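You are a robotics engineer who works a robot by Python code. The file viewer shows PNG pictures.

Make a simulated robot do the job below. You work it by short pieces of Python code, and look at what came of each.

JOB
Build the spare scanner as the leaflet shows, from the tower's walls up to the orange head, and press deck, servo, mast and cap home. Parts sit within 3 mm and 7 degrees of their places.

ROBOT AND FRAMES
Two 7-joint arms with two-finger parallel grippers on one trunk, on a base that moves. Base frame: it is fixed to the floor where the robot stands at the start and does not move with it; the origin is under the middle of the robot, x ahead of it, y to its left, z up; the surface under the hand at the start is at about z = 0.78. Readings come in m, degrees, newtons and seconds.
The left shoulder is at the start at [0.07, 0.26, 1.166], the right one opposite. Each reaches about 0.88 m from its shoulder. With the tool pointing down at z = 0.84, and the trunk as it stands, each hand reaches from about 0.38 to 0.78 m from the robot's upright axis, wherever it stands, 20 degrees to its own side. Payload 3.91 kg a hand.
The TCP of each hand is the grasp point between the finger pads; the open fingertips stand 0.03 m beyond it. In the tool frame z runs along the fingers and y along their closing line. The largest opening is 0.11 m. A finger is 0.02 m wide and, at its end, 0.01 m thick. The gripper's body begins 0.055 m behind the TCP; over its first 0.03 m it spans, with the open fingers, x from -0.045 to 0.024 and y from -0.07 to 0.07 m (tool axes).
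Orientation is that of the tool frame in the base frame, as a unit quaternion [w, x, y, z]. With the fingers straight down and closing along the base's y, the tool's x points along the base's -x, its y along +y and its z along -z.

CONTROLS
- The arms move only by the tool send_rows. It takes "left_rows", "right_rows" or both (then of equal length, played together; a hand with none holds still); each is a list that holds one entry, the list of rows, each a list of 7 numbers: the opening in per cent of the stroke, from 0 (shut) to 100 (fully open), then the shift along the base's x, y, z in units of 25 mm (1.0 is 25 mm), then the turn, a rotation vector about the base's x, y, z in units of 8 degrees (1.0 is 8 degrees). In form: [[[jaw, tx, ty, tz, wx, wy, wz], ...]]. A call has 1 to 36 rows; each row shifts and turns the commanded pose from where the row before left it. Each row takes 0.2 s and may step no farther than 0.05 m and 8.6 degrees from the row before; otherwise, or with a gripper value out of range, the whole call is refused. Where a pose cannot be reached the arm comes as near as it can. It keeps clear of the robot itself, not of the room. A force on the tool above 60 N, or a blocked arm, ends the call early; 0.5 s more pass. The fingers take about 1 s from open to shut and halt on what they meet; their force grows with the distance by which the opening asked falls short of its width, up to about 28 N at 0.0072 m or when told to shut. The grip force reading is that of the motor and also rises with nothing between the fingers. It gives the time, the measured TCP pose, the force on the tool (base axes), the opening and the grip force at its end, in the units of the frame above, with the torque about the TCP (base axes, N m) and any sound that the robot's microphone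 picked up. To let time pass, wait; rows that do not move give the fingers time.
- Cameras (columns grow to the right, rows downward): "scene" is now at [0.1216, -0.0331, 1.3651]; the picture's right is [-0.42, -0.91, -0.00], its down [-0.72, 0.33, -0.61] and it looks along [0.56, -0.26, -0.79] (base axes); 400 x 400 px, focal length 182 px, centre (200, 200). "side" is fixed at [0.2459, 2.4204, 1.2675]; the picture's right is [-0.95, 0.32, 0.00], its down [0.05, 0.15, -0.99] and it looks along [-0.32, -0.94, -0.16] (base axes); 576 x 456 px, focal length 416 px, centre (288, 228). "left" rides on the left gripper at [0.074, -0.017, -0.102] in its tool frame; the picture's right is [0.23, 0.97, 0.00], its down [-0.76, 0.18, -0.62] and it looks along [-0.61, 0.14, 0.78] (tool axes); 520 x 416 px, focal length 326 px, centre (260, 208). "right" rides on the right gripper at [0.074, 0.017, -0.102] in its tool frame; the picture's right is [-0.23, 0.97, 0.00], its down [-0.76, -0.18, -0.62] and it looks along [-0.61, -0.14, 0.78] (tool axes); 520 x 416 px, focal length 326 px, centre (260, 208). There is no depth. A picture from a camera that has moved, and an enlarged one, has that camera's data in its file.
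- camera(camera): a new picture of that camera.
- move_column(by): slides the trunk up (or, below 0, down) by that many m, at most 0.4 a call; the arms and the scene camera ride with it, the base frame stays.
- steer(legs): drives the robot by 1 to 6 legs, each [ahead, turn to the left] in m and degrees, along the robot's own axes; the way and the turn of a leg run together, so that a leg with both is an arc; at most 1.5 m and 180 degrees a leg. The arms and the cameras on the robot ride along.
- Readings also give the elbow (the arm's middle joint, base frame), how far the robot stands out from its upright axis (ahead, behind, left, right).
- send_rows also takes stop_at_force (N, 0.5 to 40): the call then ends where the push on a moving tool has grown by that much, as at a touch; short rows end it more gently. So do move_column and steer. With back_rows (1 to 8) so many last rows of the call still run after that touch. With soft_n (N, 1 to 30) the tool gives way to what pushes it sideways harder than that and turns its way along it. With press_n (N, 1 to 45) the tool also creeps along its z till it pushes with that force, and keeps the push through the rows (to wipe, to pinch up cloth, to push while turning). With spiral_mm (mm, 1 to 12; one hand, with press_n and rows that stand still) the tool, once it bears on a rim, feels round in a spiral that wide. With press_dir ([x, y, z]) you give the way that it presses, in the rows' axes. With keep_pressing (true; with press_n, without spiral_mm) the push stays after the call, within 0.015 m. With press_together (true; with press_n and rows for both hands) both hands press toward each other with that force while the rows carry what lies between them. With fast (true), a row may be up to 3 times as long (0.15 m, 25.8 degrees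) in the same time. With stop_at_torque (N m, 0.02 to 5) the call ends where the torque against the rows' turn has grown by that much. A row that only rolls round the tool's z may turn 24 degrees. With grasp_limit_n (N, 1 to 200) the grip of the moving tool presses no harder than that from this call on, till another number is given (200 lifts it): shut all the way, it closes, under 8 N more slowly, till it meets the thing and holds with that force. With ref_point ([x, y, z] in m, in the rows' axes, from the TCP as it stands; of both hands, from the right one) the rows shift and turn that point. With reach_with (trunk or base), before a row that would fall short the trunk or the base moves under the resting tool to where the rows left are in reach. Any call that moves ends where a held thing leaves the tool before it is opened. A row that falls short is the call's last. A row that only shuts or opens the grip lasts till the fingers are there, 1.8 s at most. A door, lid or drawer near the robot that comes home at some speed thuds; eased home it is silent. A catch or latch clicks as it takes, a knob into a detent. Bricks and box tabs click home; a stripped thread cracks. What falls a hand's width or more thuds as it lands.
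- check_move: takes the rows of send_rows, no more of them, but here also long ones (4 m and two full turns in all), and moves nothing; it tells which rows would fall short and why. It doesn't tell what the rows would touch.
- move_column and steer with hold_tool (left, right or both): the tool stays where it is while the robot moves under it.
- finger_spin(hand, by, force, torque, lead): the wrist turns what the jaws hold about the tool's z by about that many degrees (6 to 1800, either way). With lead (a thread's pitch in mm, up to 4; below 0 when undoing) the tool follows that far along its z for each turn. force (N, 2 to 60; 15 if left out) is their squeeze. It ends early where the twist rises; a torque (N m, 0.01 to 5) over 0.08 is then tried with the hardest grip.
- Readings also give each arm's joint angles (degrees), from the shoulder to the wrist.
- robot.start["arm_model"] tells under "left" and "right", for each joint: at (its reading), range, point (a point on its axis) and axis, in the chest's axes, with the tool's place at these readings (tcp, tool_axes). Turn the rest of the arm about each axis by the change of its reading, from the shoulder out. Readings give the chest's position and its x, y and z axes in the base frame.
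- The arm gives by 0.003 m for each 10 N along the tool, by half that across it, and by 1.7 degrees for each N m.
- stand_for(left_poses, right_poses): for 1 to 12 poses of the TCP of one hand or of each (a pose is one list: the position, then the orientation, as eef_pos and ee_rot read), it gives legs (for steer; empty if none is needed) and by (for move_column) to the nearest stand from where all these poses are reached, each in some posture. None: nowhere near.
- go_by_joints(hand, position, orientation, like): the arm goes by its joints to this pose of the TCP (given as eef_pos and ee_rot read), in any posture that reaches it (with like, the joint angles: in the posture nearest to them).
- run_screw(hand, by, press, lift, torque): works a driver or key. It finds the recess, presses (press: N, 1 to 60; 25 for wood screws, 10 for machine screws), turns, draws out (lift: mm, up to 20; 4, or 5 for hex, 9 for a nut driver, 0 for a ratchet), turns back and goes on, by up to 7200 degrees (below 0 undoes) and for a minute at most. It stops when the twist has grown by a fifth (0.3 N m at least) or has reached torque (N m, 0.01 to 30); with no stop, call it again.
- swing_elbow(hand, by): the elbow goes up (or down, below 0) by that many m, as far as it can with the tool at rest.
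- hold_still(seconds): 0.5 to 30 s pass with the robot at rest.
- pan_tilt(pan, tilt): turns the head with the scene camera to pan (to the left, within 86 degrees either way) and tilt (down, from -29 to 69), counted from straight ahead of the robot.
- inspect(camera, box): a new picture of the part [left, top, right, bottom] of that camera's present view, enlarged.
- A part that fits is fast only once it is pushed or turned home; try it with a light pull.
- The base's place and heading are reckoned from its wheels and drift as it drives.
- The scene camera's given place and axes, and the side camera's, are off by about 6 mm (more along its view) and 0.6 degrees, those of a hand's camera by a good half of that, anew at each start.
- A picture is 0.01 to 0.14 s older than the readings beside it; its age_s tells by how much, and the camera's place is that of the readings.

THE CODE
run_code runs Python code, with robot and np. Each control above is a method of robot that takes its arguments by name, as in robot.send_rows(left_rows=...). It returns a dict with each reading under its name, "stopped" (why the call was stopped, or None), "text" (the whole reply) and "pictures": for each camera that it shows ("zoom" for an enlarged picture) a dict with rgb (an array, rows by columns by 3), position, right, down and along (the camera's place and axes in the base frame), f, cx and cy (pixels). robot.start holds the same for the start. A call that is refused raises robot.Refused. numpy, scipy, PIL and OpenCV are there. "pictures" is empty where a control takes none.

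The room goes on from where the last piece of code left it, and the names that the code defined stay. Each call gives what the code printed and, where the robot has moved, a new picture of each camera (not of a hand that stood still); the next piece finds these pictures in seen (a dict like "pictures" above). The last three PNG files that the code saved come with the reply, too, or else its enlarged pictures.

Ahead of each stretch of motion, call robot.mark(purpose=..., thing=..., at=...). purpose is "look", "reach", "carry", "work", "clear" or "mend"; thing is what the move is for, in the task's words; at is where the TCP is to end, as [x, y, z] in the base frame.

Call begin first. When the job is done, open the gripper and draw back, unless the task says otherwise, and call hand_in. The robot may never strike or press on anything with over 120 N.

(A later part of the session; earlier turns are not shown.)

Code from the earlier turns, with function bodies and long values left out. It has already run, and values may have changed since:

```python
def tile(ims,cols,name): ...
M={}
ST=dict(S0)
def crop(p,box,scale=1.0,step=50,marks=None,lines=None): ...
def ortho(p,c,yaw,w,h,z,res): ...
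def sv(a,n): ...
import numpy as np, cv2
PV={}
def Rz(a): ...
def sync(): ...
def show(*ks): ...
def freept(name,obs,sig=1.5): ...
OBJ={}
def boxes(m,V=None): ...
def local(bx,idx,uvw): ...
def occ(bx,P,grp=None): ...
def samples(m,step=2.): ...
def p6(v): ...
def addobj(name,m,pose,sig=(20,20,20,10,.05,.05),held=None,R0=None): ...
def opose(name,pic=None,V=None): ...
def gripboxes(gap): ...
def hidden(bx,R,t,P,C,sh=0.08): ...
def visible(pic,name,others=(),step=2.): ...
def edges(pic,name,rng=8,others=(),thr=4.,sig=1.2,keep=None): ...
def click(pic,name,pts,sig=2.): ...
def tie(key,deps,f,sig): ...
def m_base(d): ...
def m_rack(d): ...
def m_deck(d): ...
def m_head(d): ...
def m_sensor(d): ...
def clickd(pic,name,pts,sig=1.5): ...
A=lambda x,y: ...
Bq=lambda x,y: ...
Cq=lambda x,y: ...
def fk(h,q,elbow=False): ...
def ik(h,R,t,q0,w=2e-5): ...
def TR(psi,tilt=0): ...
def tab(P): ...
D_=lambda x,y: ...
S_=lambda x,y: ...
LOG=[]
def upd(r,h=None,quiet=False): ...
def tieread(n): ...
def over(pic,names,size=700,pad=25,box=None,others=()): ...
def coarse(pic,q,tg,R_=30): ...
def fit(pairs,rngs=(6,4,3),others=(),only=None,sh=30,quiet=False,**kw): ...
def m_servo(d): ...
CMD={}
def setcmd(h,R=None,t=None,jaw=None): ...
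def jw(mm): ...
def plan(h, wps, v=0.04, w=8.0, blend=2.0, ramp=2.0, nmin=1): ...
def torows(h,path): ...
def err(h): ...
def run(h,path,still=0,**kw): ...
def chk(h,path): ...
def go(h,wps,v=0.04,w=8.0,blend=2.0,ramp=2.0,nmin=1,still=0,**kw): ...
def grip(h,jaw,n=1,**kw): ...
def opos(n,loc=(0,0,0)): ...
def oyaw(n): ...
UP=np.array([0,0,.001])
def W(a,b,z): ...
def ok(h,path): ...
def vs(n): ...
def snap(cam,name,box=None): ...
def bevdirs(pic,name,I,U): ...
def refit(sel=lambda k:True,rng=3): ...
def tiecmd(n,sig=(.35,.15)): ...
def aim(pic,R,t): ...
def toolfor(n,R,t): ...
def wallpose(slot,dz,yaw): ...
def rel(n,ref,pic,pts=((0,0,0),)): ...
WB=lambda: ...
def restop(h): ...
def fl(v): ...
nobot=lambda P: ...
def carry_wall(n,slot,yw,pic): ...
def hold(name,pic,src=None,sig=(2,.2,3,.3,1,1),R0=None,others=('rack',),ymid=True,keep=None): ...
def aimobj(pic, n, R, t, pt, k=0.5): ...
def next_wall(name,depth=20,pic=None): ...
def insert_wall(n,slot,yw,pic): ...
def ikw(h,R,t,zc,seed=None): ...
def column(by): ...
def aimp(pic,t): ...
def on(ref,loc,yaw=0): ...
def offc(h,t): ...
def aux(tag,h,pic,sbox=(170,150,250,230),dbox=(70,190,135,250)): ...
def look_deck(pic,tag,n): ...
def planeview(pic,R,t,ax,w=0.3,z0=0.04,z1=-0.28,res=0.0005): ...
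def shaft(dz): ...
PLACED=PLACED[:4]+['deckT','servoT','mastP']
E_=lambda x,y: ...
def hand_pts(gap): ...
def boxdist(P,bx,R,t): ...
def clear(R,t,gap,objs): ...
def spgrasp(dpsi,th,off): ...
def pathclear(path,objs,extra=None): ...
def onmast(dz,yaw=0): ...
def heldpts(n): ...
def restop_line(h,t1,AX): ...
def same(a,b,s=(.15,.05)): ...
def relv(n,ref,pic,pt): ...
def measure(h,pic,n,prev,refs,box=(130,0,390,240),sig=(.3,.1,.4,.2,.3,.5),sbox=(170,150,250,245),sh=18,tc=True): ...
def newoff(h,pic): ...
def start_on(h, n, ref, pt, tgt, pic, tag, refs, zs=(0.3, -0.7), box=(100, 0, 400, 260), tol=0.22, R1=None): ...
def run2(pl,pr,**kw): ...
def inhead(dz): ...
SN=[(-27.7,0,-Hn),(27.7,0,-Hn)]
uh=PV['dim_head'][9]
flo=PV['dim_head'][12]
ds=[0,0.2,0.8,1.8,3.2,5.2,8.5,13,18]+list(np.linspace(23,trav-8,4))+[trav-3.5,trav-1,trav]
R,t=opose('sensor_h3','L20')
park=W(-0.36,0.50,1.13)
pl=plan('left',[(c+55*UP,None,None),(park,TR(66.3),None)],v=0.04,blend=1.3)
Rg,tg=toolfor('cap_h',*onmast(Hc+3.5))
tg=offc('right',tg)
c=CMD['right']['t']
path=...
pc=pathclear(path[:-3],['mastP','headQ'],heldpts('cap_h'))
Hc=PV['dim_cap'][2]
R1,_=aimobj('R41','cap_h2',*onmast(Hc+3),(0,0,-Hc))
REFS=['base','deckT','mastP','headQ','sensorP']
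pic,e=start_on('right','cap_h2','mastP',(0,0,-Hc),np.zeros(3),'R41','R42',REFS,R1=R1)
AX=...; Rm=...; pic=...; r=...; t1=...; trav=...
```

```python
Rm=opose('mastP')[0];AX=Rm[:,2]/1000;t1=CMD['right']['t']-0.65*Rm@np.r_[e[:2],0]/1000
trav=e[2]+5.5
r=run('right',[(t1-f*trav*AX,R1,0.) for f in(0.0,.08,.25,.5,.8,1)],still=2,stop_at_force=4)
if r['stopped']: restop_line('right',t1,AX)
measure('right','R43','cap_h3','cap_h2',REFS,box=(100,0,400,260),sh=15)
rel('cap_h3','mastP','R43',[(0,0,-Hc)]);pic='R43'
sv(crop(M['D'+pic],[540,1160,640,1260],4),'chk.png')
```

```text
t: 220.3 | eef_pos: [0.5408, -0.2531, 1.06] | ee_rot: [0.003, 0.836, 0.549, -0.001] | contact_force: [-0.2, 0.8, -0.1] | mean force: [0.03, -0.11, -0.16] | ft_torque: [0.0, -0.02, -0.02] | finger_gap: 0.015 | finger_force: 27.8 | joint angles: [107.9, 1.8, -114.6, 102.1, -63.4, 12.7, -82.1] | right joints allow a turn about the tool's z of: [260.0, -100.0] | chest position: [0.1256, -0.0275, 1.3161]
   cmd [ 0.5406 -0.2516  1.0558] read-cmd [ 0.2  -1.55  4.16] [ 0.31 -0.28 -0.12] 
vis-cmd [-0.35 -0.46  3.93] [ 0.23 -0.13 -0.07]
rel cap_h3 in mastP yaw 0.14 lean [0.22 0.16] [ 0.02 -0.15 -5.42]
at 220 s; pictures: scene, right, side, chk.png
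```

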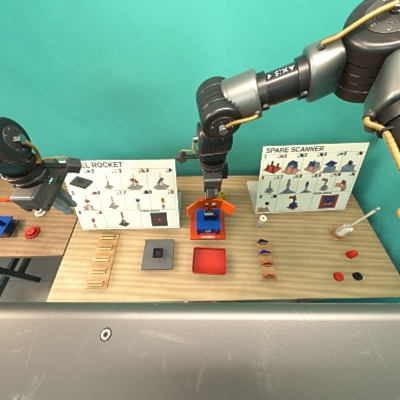

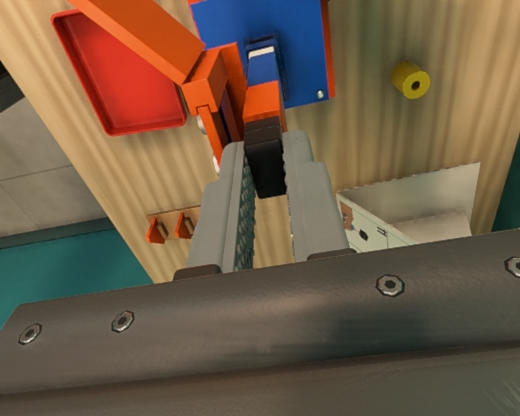

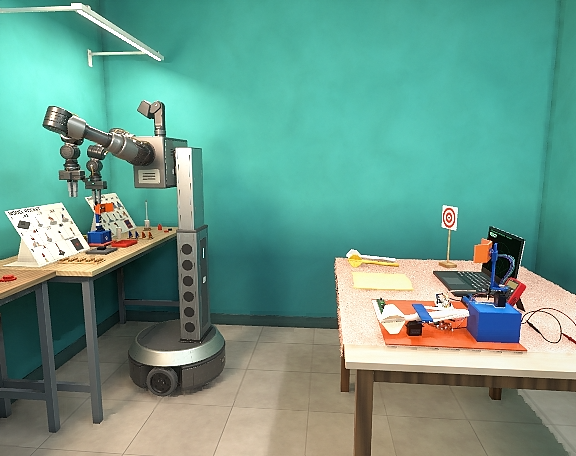

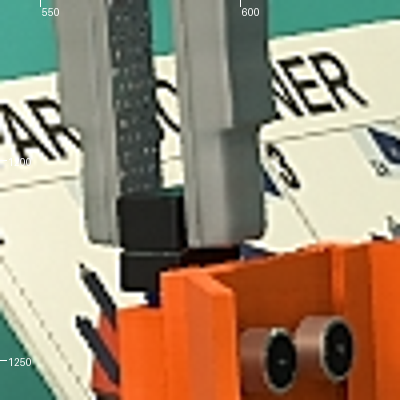

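```python
t1=CMD['right']['t'].copy()
robot.mark(purpose='work',thing='cap: press it home, then a light pull',at=fl(t1-4*UP))
r=run('right',[(t1-d*AX,R1,0.) for d in(1.3,2.8,4.3,5.6,6.7,7.3)],still=2,stop_at_force=16)
if r['stopped']: restop_line('right',t1,AX)
measure('right','R44','cap_h4','cap_h3',REFS,box=(100,0,400,260),sh=20,tc=False)
rel('cap_h4','mastP','R44',[(0,0,-Hc)]);rel('cap_h4','headQ','R44',[(0,0,-Hc)])
sv(crop(M['DR44'],[540,1160,640,1260],4),'chk.png')
```

```text
t: 222.1 | eef_pos: [0.5403, -0.2505, 1.0555] | ee_rot: [0.004, 0.835, 0.549, -0.002] | contact_force: [0.1, -0.6, 10.5] | mean force: [0.32, -1.3, 10.34] | ft_torque: [-0.04, -0.09, 0.0] | finger_gap: 0.015 | finger_force: 28.0 | joint angles: [107.5, 1.7, -114.7, 102.0, -63.3, 12.0, -82.0] | right joints allow a turn about the tool's z of: [260.0, -100.0] | chest position: [0.1249, -0.0265, 1.3169] | heard: snap, pop
   cmd [ 0.5406 -0.2516  1.0485] read-cmd [-0.31  1.06  6.96] [ 0.15 -0.25 -0.05] 
vis-cmd [-0.23 -0.36  7.65] [ 0.49 -0.23 -0.07]
rel cap_h4 in mastP yaw 0.14 lean [0.52 0.26] [-0.27 -0.12 -9.05]
rel cap_h4 in headQ yaw 0.05 lean [0.47 1.33] [-0.4   0.32 40.54]
at 222 s; pictures: scene, right, side, chk.png
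```

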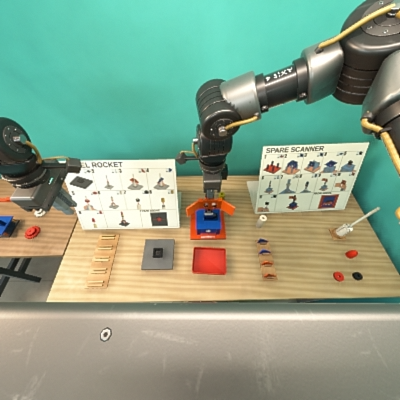

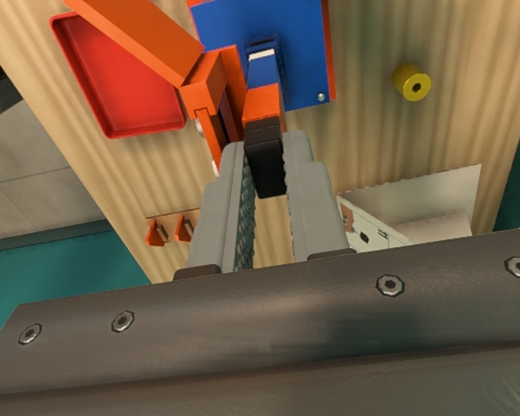

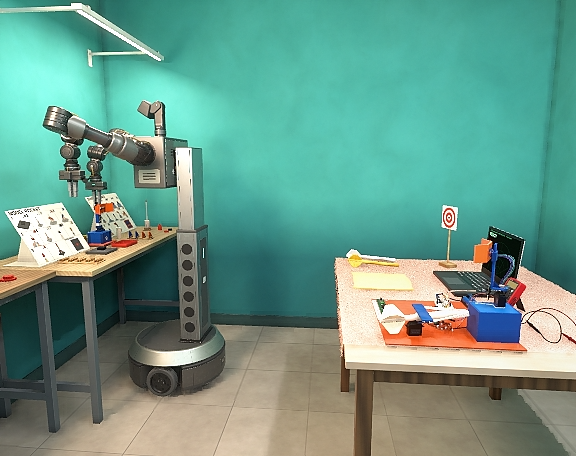

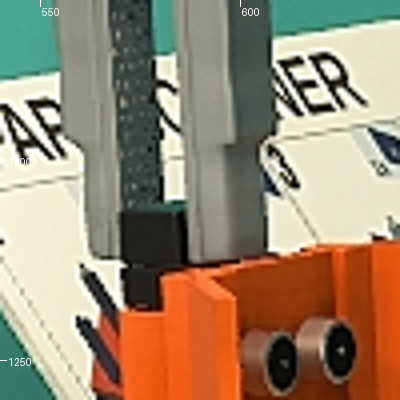

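```python
c0=CMD['right']['t'].copy()
r=run('right',[(c0+d*AX,R1,0.) for d in(0.5,1.0,1.6,2.3,3.0,3.5)],still=2)
print([l for l in r['text'].split('\n') if 'heard' in l])
```

```text
t: 223.8 | eef_pos: [0.5406, -0.2521, 1.0552] | ee_rot: [0.003, 0.836, 0.549, 0.0] | contact_force: [1.0, 1.0, 2.8] | mean force: [1.31, -1.05, 2.95] | ft_torque: [0.2, -0.08, 0.03] | finger_gap: 0.015 | finger_force: 28.0 | joint angles: [107.5, 2.0, -114.6, 102.3, -63.2, 12.0, -82.1] | right joints allow a turn about the tool's z of: [260.0, -100.0] | chest position: [0.1259, -0.0263, 1.3168] | heard: snap
   cmd [ 0.5406 -0.2516  1.052 ] read-cmd [-0.   -0.54  3.16] [ 0.37 -0.37 -0.12] 
['heard: snap']
at 224 s; pictures: scene, side
```

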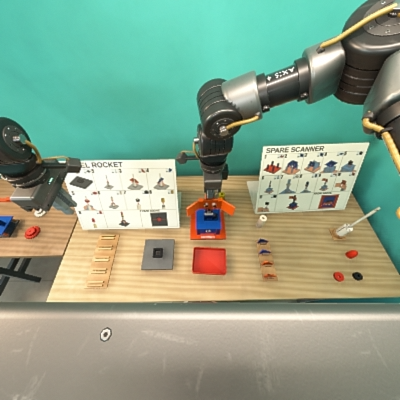

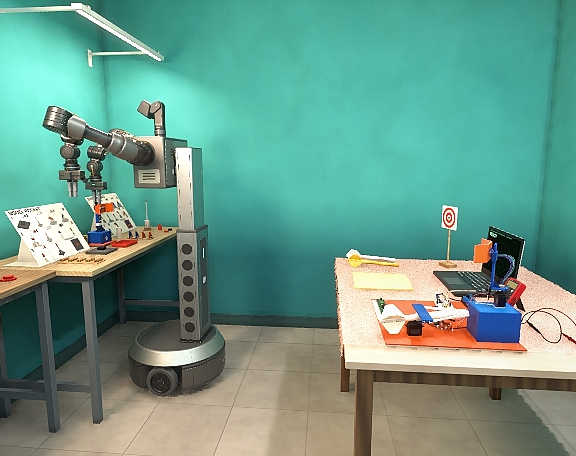

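```python
c1=CMD['right']['t']+np.array([0.12,-0.1,0])/1000
r=run('right',[(c1+d*AX,R1,0.) for d in(0.6,1.2,1.6,1.9)],still=2)
addobj('mastQ','mast',PV['o_mastP'],(1,1,2,.5,.5,.5));addobj('headR','head',PV['o_headQ'],(1,1,2,1,1,1));addobj('deckU','deck',PV['o_deckT'],(1,1,2,.5,1,1))
PLACED=PLACED[:4]+['deckU','servoT','mastQ','spacerP','sleeveP','headR','sensorP']
measure('right','R45','cap_h5','cap_h4',['base','deckU','mastQ','headR'],box=(100,0,400,260),sh=20,tc=False)
rel('cap_h5','mastQ','R45',[(0,0,-Hc)]);rel('cap_h5','headR','R45',[(0,0,-Hc)]);rel('mastQ','base','R45');rel('deckU','base','R45')
sv(crop(M['DR45'],[510,1160,690,1420],2.5),'chk.png')
```

```text
t: 225.1 | eef_pos: [0.541, -0.2521, 1.0553] | ee_rot: [0.003, 0.836, 0.549, -0.001] | contact_force: [-0.8, 1.0, -2.5] | mean force: [0.23, 0.41, -2.41] | ft_torque: [0.17, -0.05, -0.01] | finger_gap: 0.015 | finger_force: 27.9 | joint angles: [107.5, 1.9, -114.7, 102.0, -63.2, 12.2, -82.3] | right joints allow a turn about the tool's z of: [260.0, -100.0] | chest position: [0.1259, -0.0264, 1.3168]
   cmd [ 0.5407 -0.2517  1.0539] read-cmd [ 0.28 -0.44  1.36] [ 0.31 -0.28 -0.12] 
vis-cmd [-0.27 -0.39  2.28] [ 0.5  -0.23 -0.14]
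rel cap_h5 in mastQ yaw -0.14 lean [0.81 0.3 ] [ 0.41 -0.12 -8.91]
rel cap_h5 in headR yaw 0.03 lean [0.61 1.33] [-0.23  0.37 40.71]
rel mastQ in base yaw 0.36 lean [-0.25  0.02] [ -0.6    0.06 229.03]
rel deckU in base yaw -0.09 lean [0.01 0.09] [ 0.04 -0.04 65.05]
at 225 s; pictures: scene, side, chk.png
```

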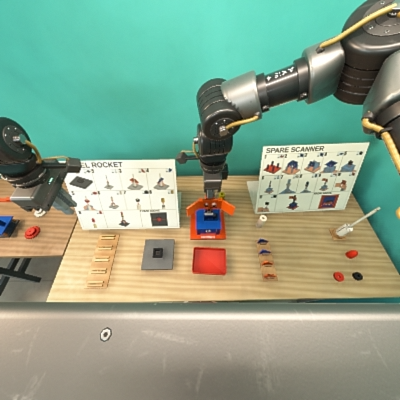

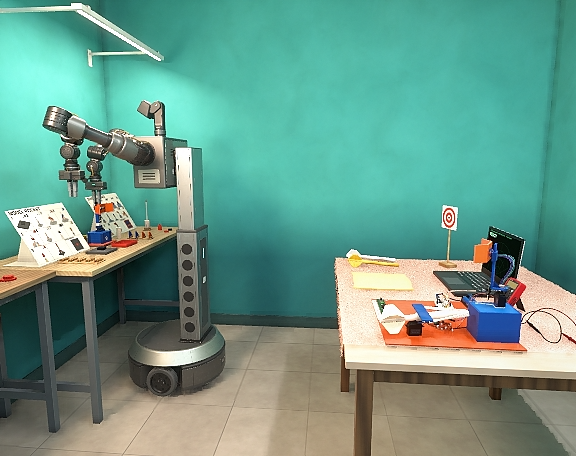

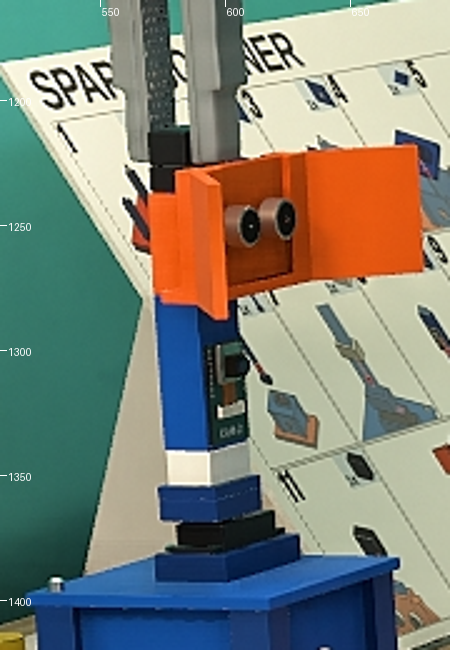

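```python
c2=CMD['right']['t'].copy()
r=run('right',[(c2+d*AX,R1,0.) for d in(0.4,0.7)],still=2)
measure('right','R46','cap_h6','cap_h5',['base'],box=(100,0,400,260),sh=12,tc=False)
addobj('headS','head',PV['o_headR'],(1,1,2,1,1,1));addobj('deckV','deck',PV['o_deckU'],(1,1,2,.5,1,1))
fit([(p,n) for p in('R46','SR46','DR46') for n in('headS','deckV')],others=PLACED[:4]+['base','servoT','mastQ','spacerP','sleeveP','sensorP','cap_h6'],sh=12,quiet=True)
rel('cap_h6','base','R46',[(0,0,-Hc)]);rel('cap_h5','base','R45',[(0,0,-Hc)]);rel('cap_h4','base','R44',[(0,0,-Hc)]);rel('headS','base','R46');rel('headQ','base','R46');rel('deckV','base','R46')
sv(crop(M['DR46'],[510,1160,690,1420],2),'chk.png')
```

```text
t: 226.0 | eef_pos: [0.5409, -0.252, 1.0553] | ee_rot: [0.003, 0.836, 0.549, -0.001] | contact_force: [-0.1, 0.4, -5.1] | mean force: [0.31, -0.41, -5.47] | ft_torque: [0.12, -0.09, 0.01] | finger_gap: 0.015 | finger_force: 27.5 | joint angles: [107.5, 1.9, -114.6, 102.1, -63.3, 12.1, -82.1] | right joints allow a turn about the tool's z of: [260.0, -100.0] | chest position: [0.1262, -0.0268, 1.3168]
   cmd [ 0.5407 -0.2517  1.0546] read-cmd [ 0.18 -0.35  0.66] [ 0.31 -0.28 -0.12] 
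vis-cmd [-0.41 -0.34  1.5 ] [ 0.47 -0.27 -0.14]
rel cap_h6 in base yaw 0.22 lean [0.55 0.3 ] [ -0.21  -0.17 220.1 ]
rel cap_h5 in base yaw 0.22 lean [0.57 0.32] [ -0.14  -0.05 220.11]
rel cap_h4 in base yaw 0.30 lean [0.54 0.28] [ -0.16  -0.16 220.06]
rel headS in base yaw 0.17 lean [-0.05 -1.07] [  0.08   0.22 179.34]
rel headQ in base yaw 0.24 lean [ 0.06 -1.06] [  0.16   0.27 179.53]
rel deckV in base yaw -0.10 lean [0.04 0.16] [ 0.03 -0.01 65.01]
at 226 s; pictures: scene, side, chk.png
```

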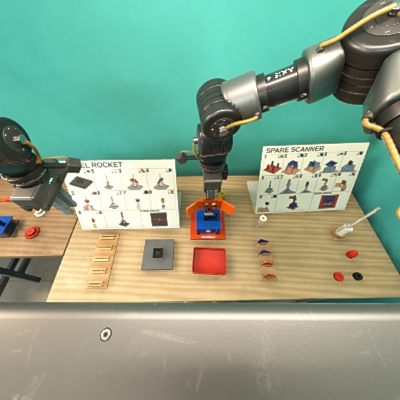

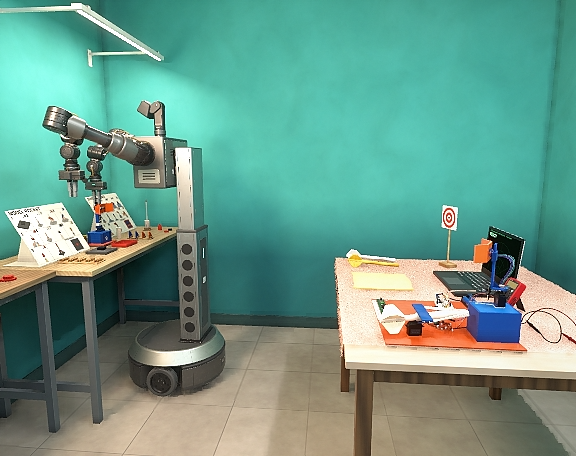

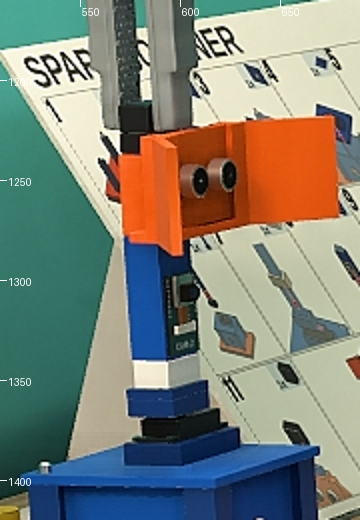

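```python
c=CMD['right']['t']-1.5*AX;park=W(0.22,0.56,1.17)
robot.mark(purpose='clear',thing='cap',at=fl(park))
r=run('right',[(c+0.7*AX,R1,0.),(c,R1,0.),(c,R1,jw(20))])
assert ST['right_finger_gap']>0.0175
pr=plan('right',[(c+45*UP,None,jw(24)),(park,None,100.)],v=0.03,blend=1.3,ramp=3)
pl=[(CMD['left']['t'],CMD['left']['R'],j) for j in np.linspace(20,100,len(pr))]
assert ok('right',pr)
r=run2(pl,pr)
snap('scene','SF',[0,120,400,310]);snap('side','DF',[40,185,175,275]);M['DF']['epoch']='A';sync()
R,t=opose('cap_h6','R46');addobj('capF','cap',[*(t*1000),oyaw('base')],(1,1,2,1,1,1))
for a,b in(('deckV','deckF'),('mastQ','mastF'),('headS','headF'),('sensorP','sensorF'),('sleeveP','sleeveF'),('spacerP','spacerF'),('servoT','servoF')): addobj(b,OBJ[a]['m'],PV['o_'+a],(1,1,2,1,1,1))
FIN=['deckF','servoF','mastF','spacerF','sleeveF','headF','sensorF','capF']
fit([(p,n) for p in('SF','DF') for n in['base']+FIN],others=PLACED[:4],sh=0,quiet=True)
for n in FIN: rel(n,'base','SF')
print([(l['t'],x) for l in LOG for x in l['text'].split('\n') if 'heard' in x])
tile([crop(M['SF'],[1080,1080,1460,1460],2),crop(M['DF'],[470,1170,730,1500],2.3)],2,'fin1.png')
sv(np.vstack([ortho(M[n],[0.55,-0.25],np.radians(-23.7),1.5,0.62,0.78,0.001) for n in('S2' and 'scene1','SF')]),'fin2.png')
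```

```text
t: 226.9 | eef_pos: [0.54, -0.2501, 1.0567] | ee_rot: [0.004, 0.836, 0.549, -0.004] | contact_force: [-0.4, -0.6, -0.1] | ft_torque: [0.0, 0.01, -0.02] | finger_gap: 0.0197 | finger_force: 0.1 | joint angles: [107.5, 1.5, -114.7, 101.7, -63.5, 12.3, -82.2] | right joints allow a turn about the tool's z of: [260.0, -100.0] | chest position: [0.1256, -0.0261, 1.3169]
   cmd [ 0.5407 -0.2517  1.0531] read-cmd [-0.72  1.56  3.56] [ 0.02 -0.05 -0.12] 
t: 230.5 | left_eef_pos: [0.603, 0.1278, 1.1299] | left_ee_rot: [0.0, -0.548, 0.837, -0.001] | left_contact_force: [-0.7, 0.2, -0.3] | left_ft_torque: [0.01, 0.02, -0.02] | left_finger_gap: 0.1097 | left_finger_force: 0.0 | left_joint angles: [127.3, 54.6, -121.5, 139.7, -74.0, 13.2, -97.6] | right_eef_pos: [0.4229, -0.4287, 1.1727] | right_ee_rot: [0.002, 0.835, 0.551, -0.001] | right_contact_force: [0.0, -0.1, -0.6] | right_ft_torque: [0.0, -0.01, 0.01] | right_finger_gap: 0.1082 | right_finger_force: 0.0 | right_joint angles: [125.7, 34.8, -115.2, 125.1, -70.8, 21.3, -94.2] | left joints allow a turn about the tool's z of: [70.0, -270.0] | right joints allow a turn about the tool's z of: [260.0, -80.0] | chest position: [0.1254, -0.0267, 1.3167]
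left [ 0.02  1.24 -0.1 ] [-0.1  -0.06  0.13]
right [ 0.05 -0.68  2.7 ] [ 0.4  -0.21  0.14]
rel deckF in base yaw 0.07 lean [-0.01 -0.11] [ 0.   -0.1  65.14]
rel servoF in base yaw 0.28 lean [0.6  0.53] [ 9.91 -0.15 86.94]
rel mastF in base yaw 0.37 lean [-0.43  0.12] [ -0.81   0.18 229.  ]
rel spacerF in base yaw 0.85 lean [0.23 0.47] [ -0.14  -0.49 117.13]
rel sleeveF in base yaw 0.49 lean [-0.39 -0.14] [ -0.28  -0.   179.09]
rel headF in base yaw 0.32 lean [ 0.11 -0.9 ] [  0.12   0.35 179.15]
rel sensorF in base yaw 0.04 lean [ 0.21 -1.14] [ -0.06 -22.48 230.78]
rel capF in base yaw -0.23 lean [-0.9   0.15] [  0.12   0.15 243.39]
[(90.6, 'heard: snap'), (114.3, 'heard: snap'), (130.4, 'heard: snap'), (131.6, 'heard: pop'), (132.9, 'heard: snap'), (222.1, 'heard: snap, pop'), (223.8, 'heard: snap')]
at 231 s; pictures: scene, right, left, side, fin1.png, fin2.png
```

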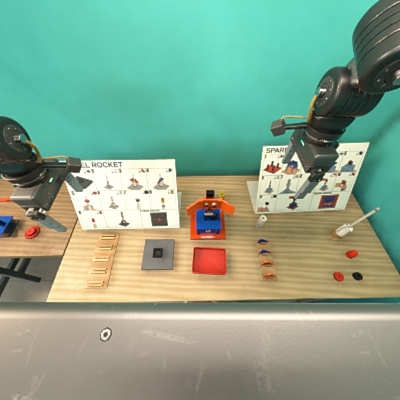

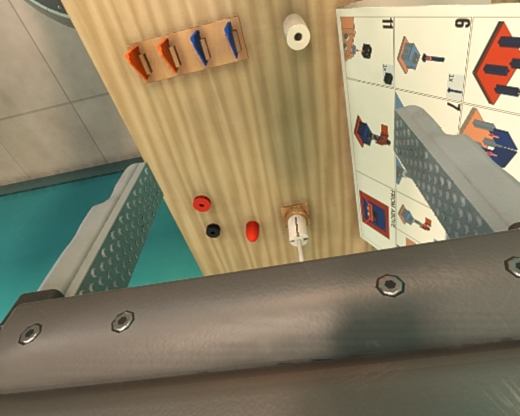

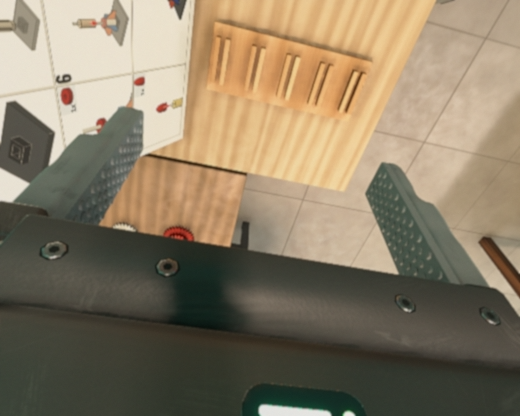

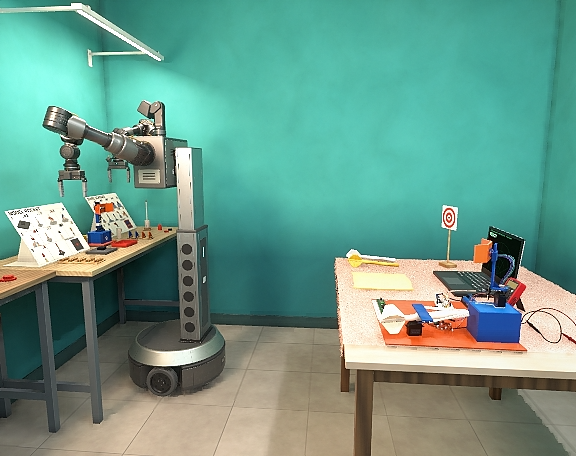

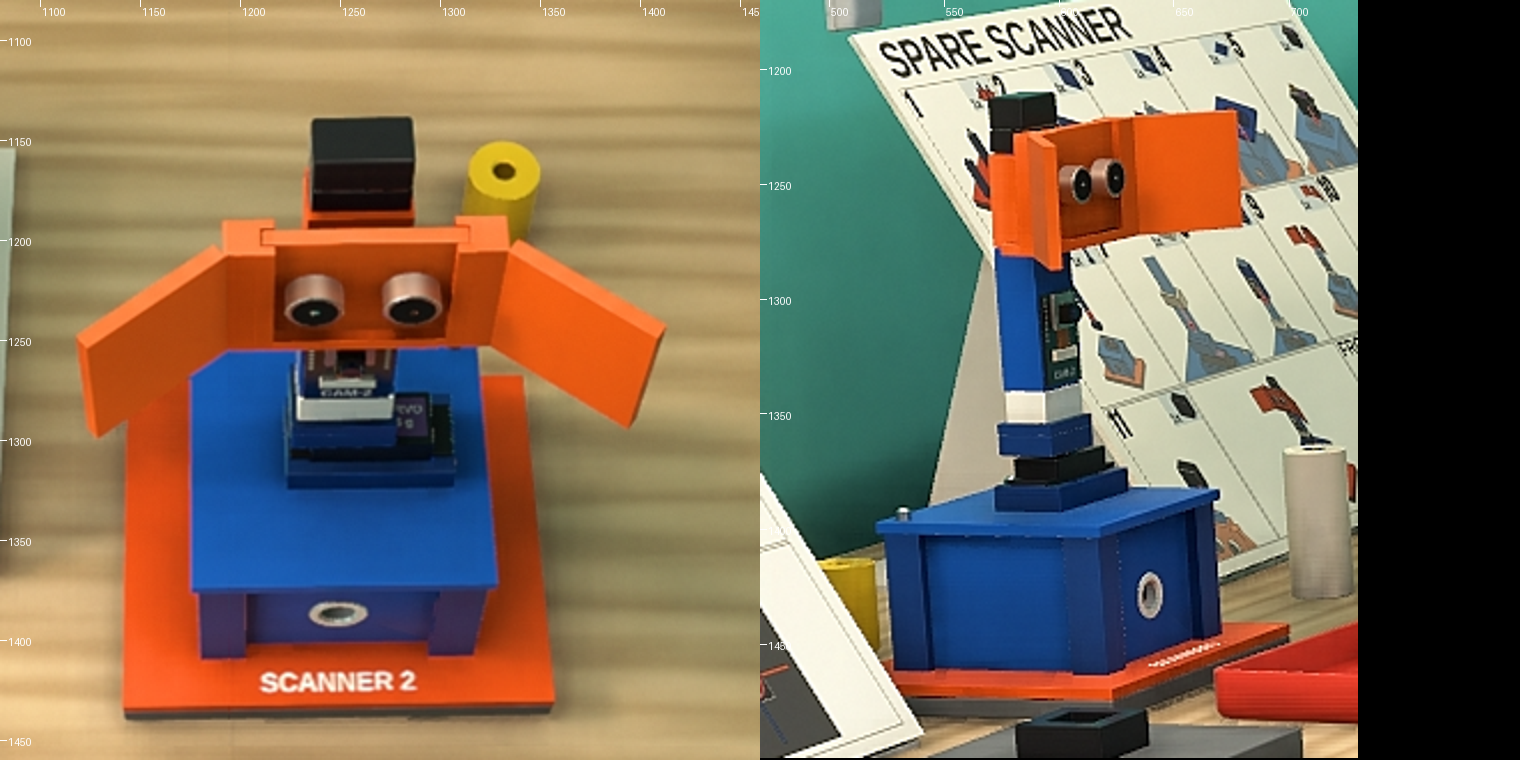

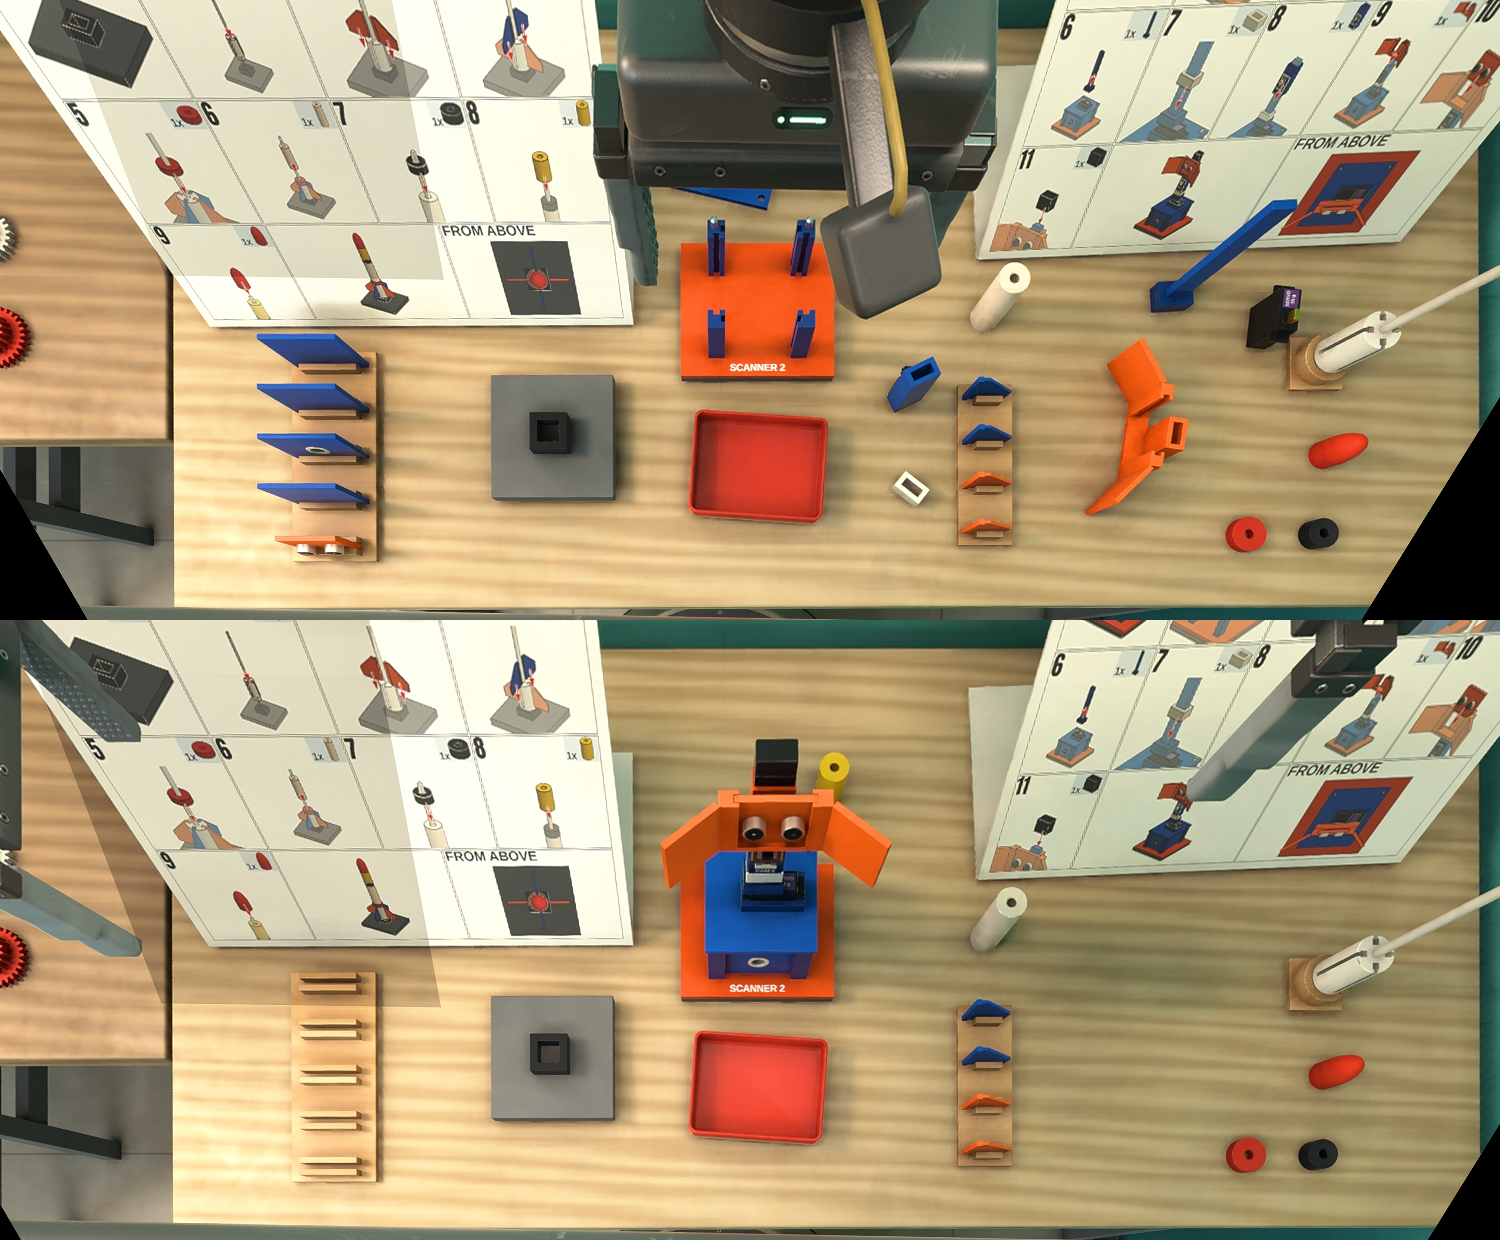

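Request:
hand_in()

```text
Handed in.
```

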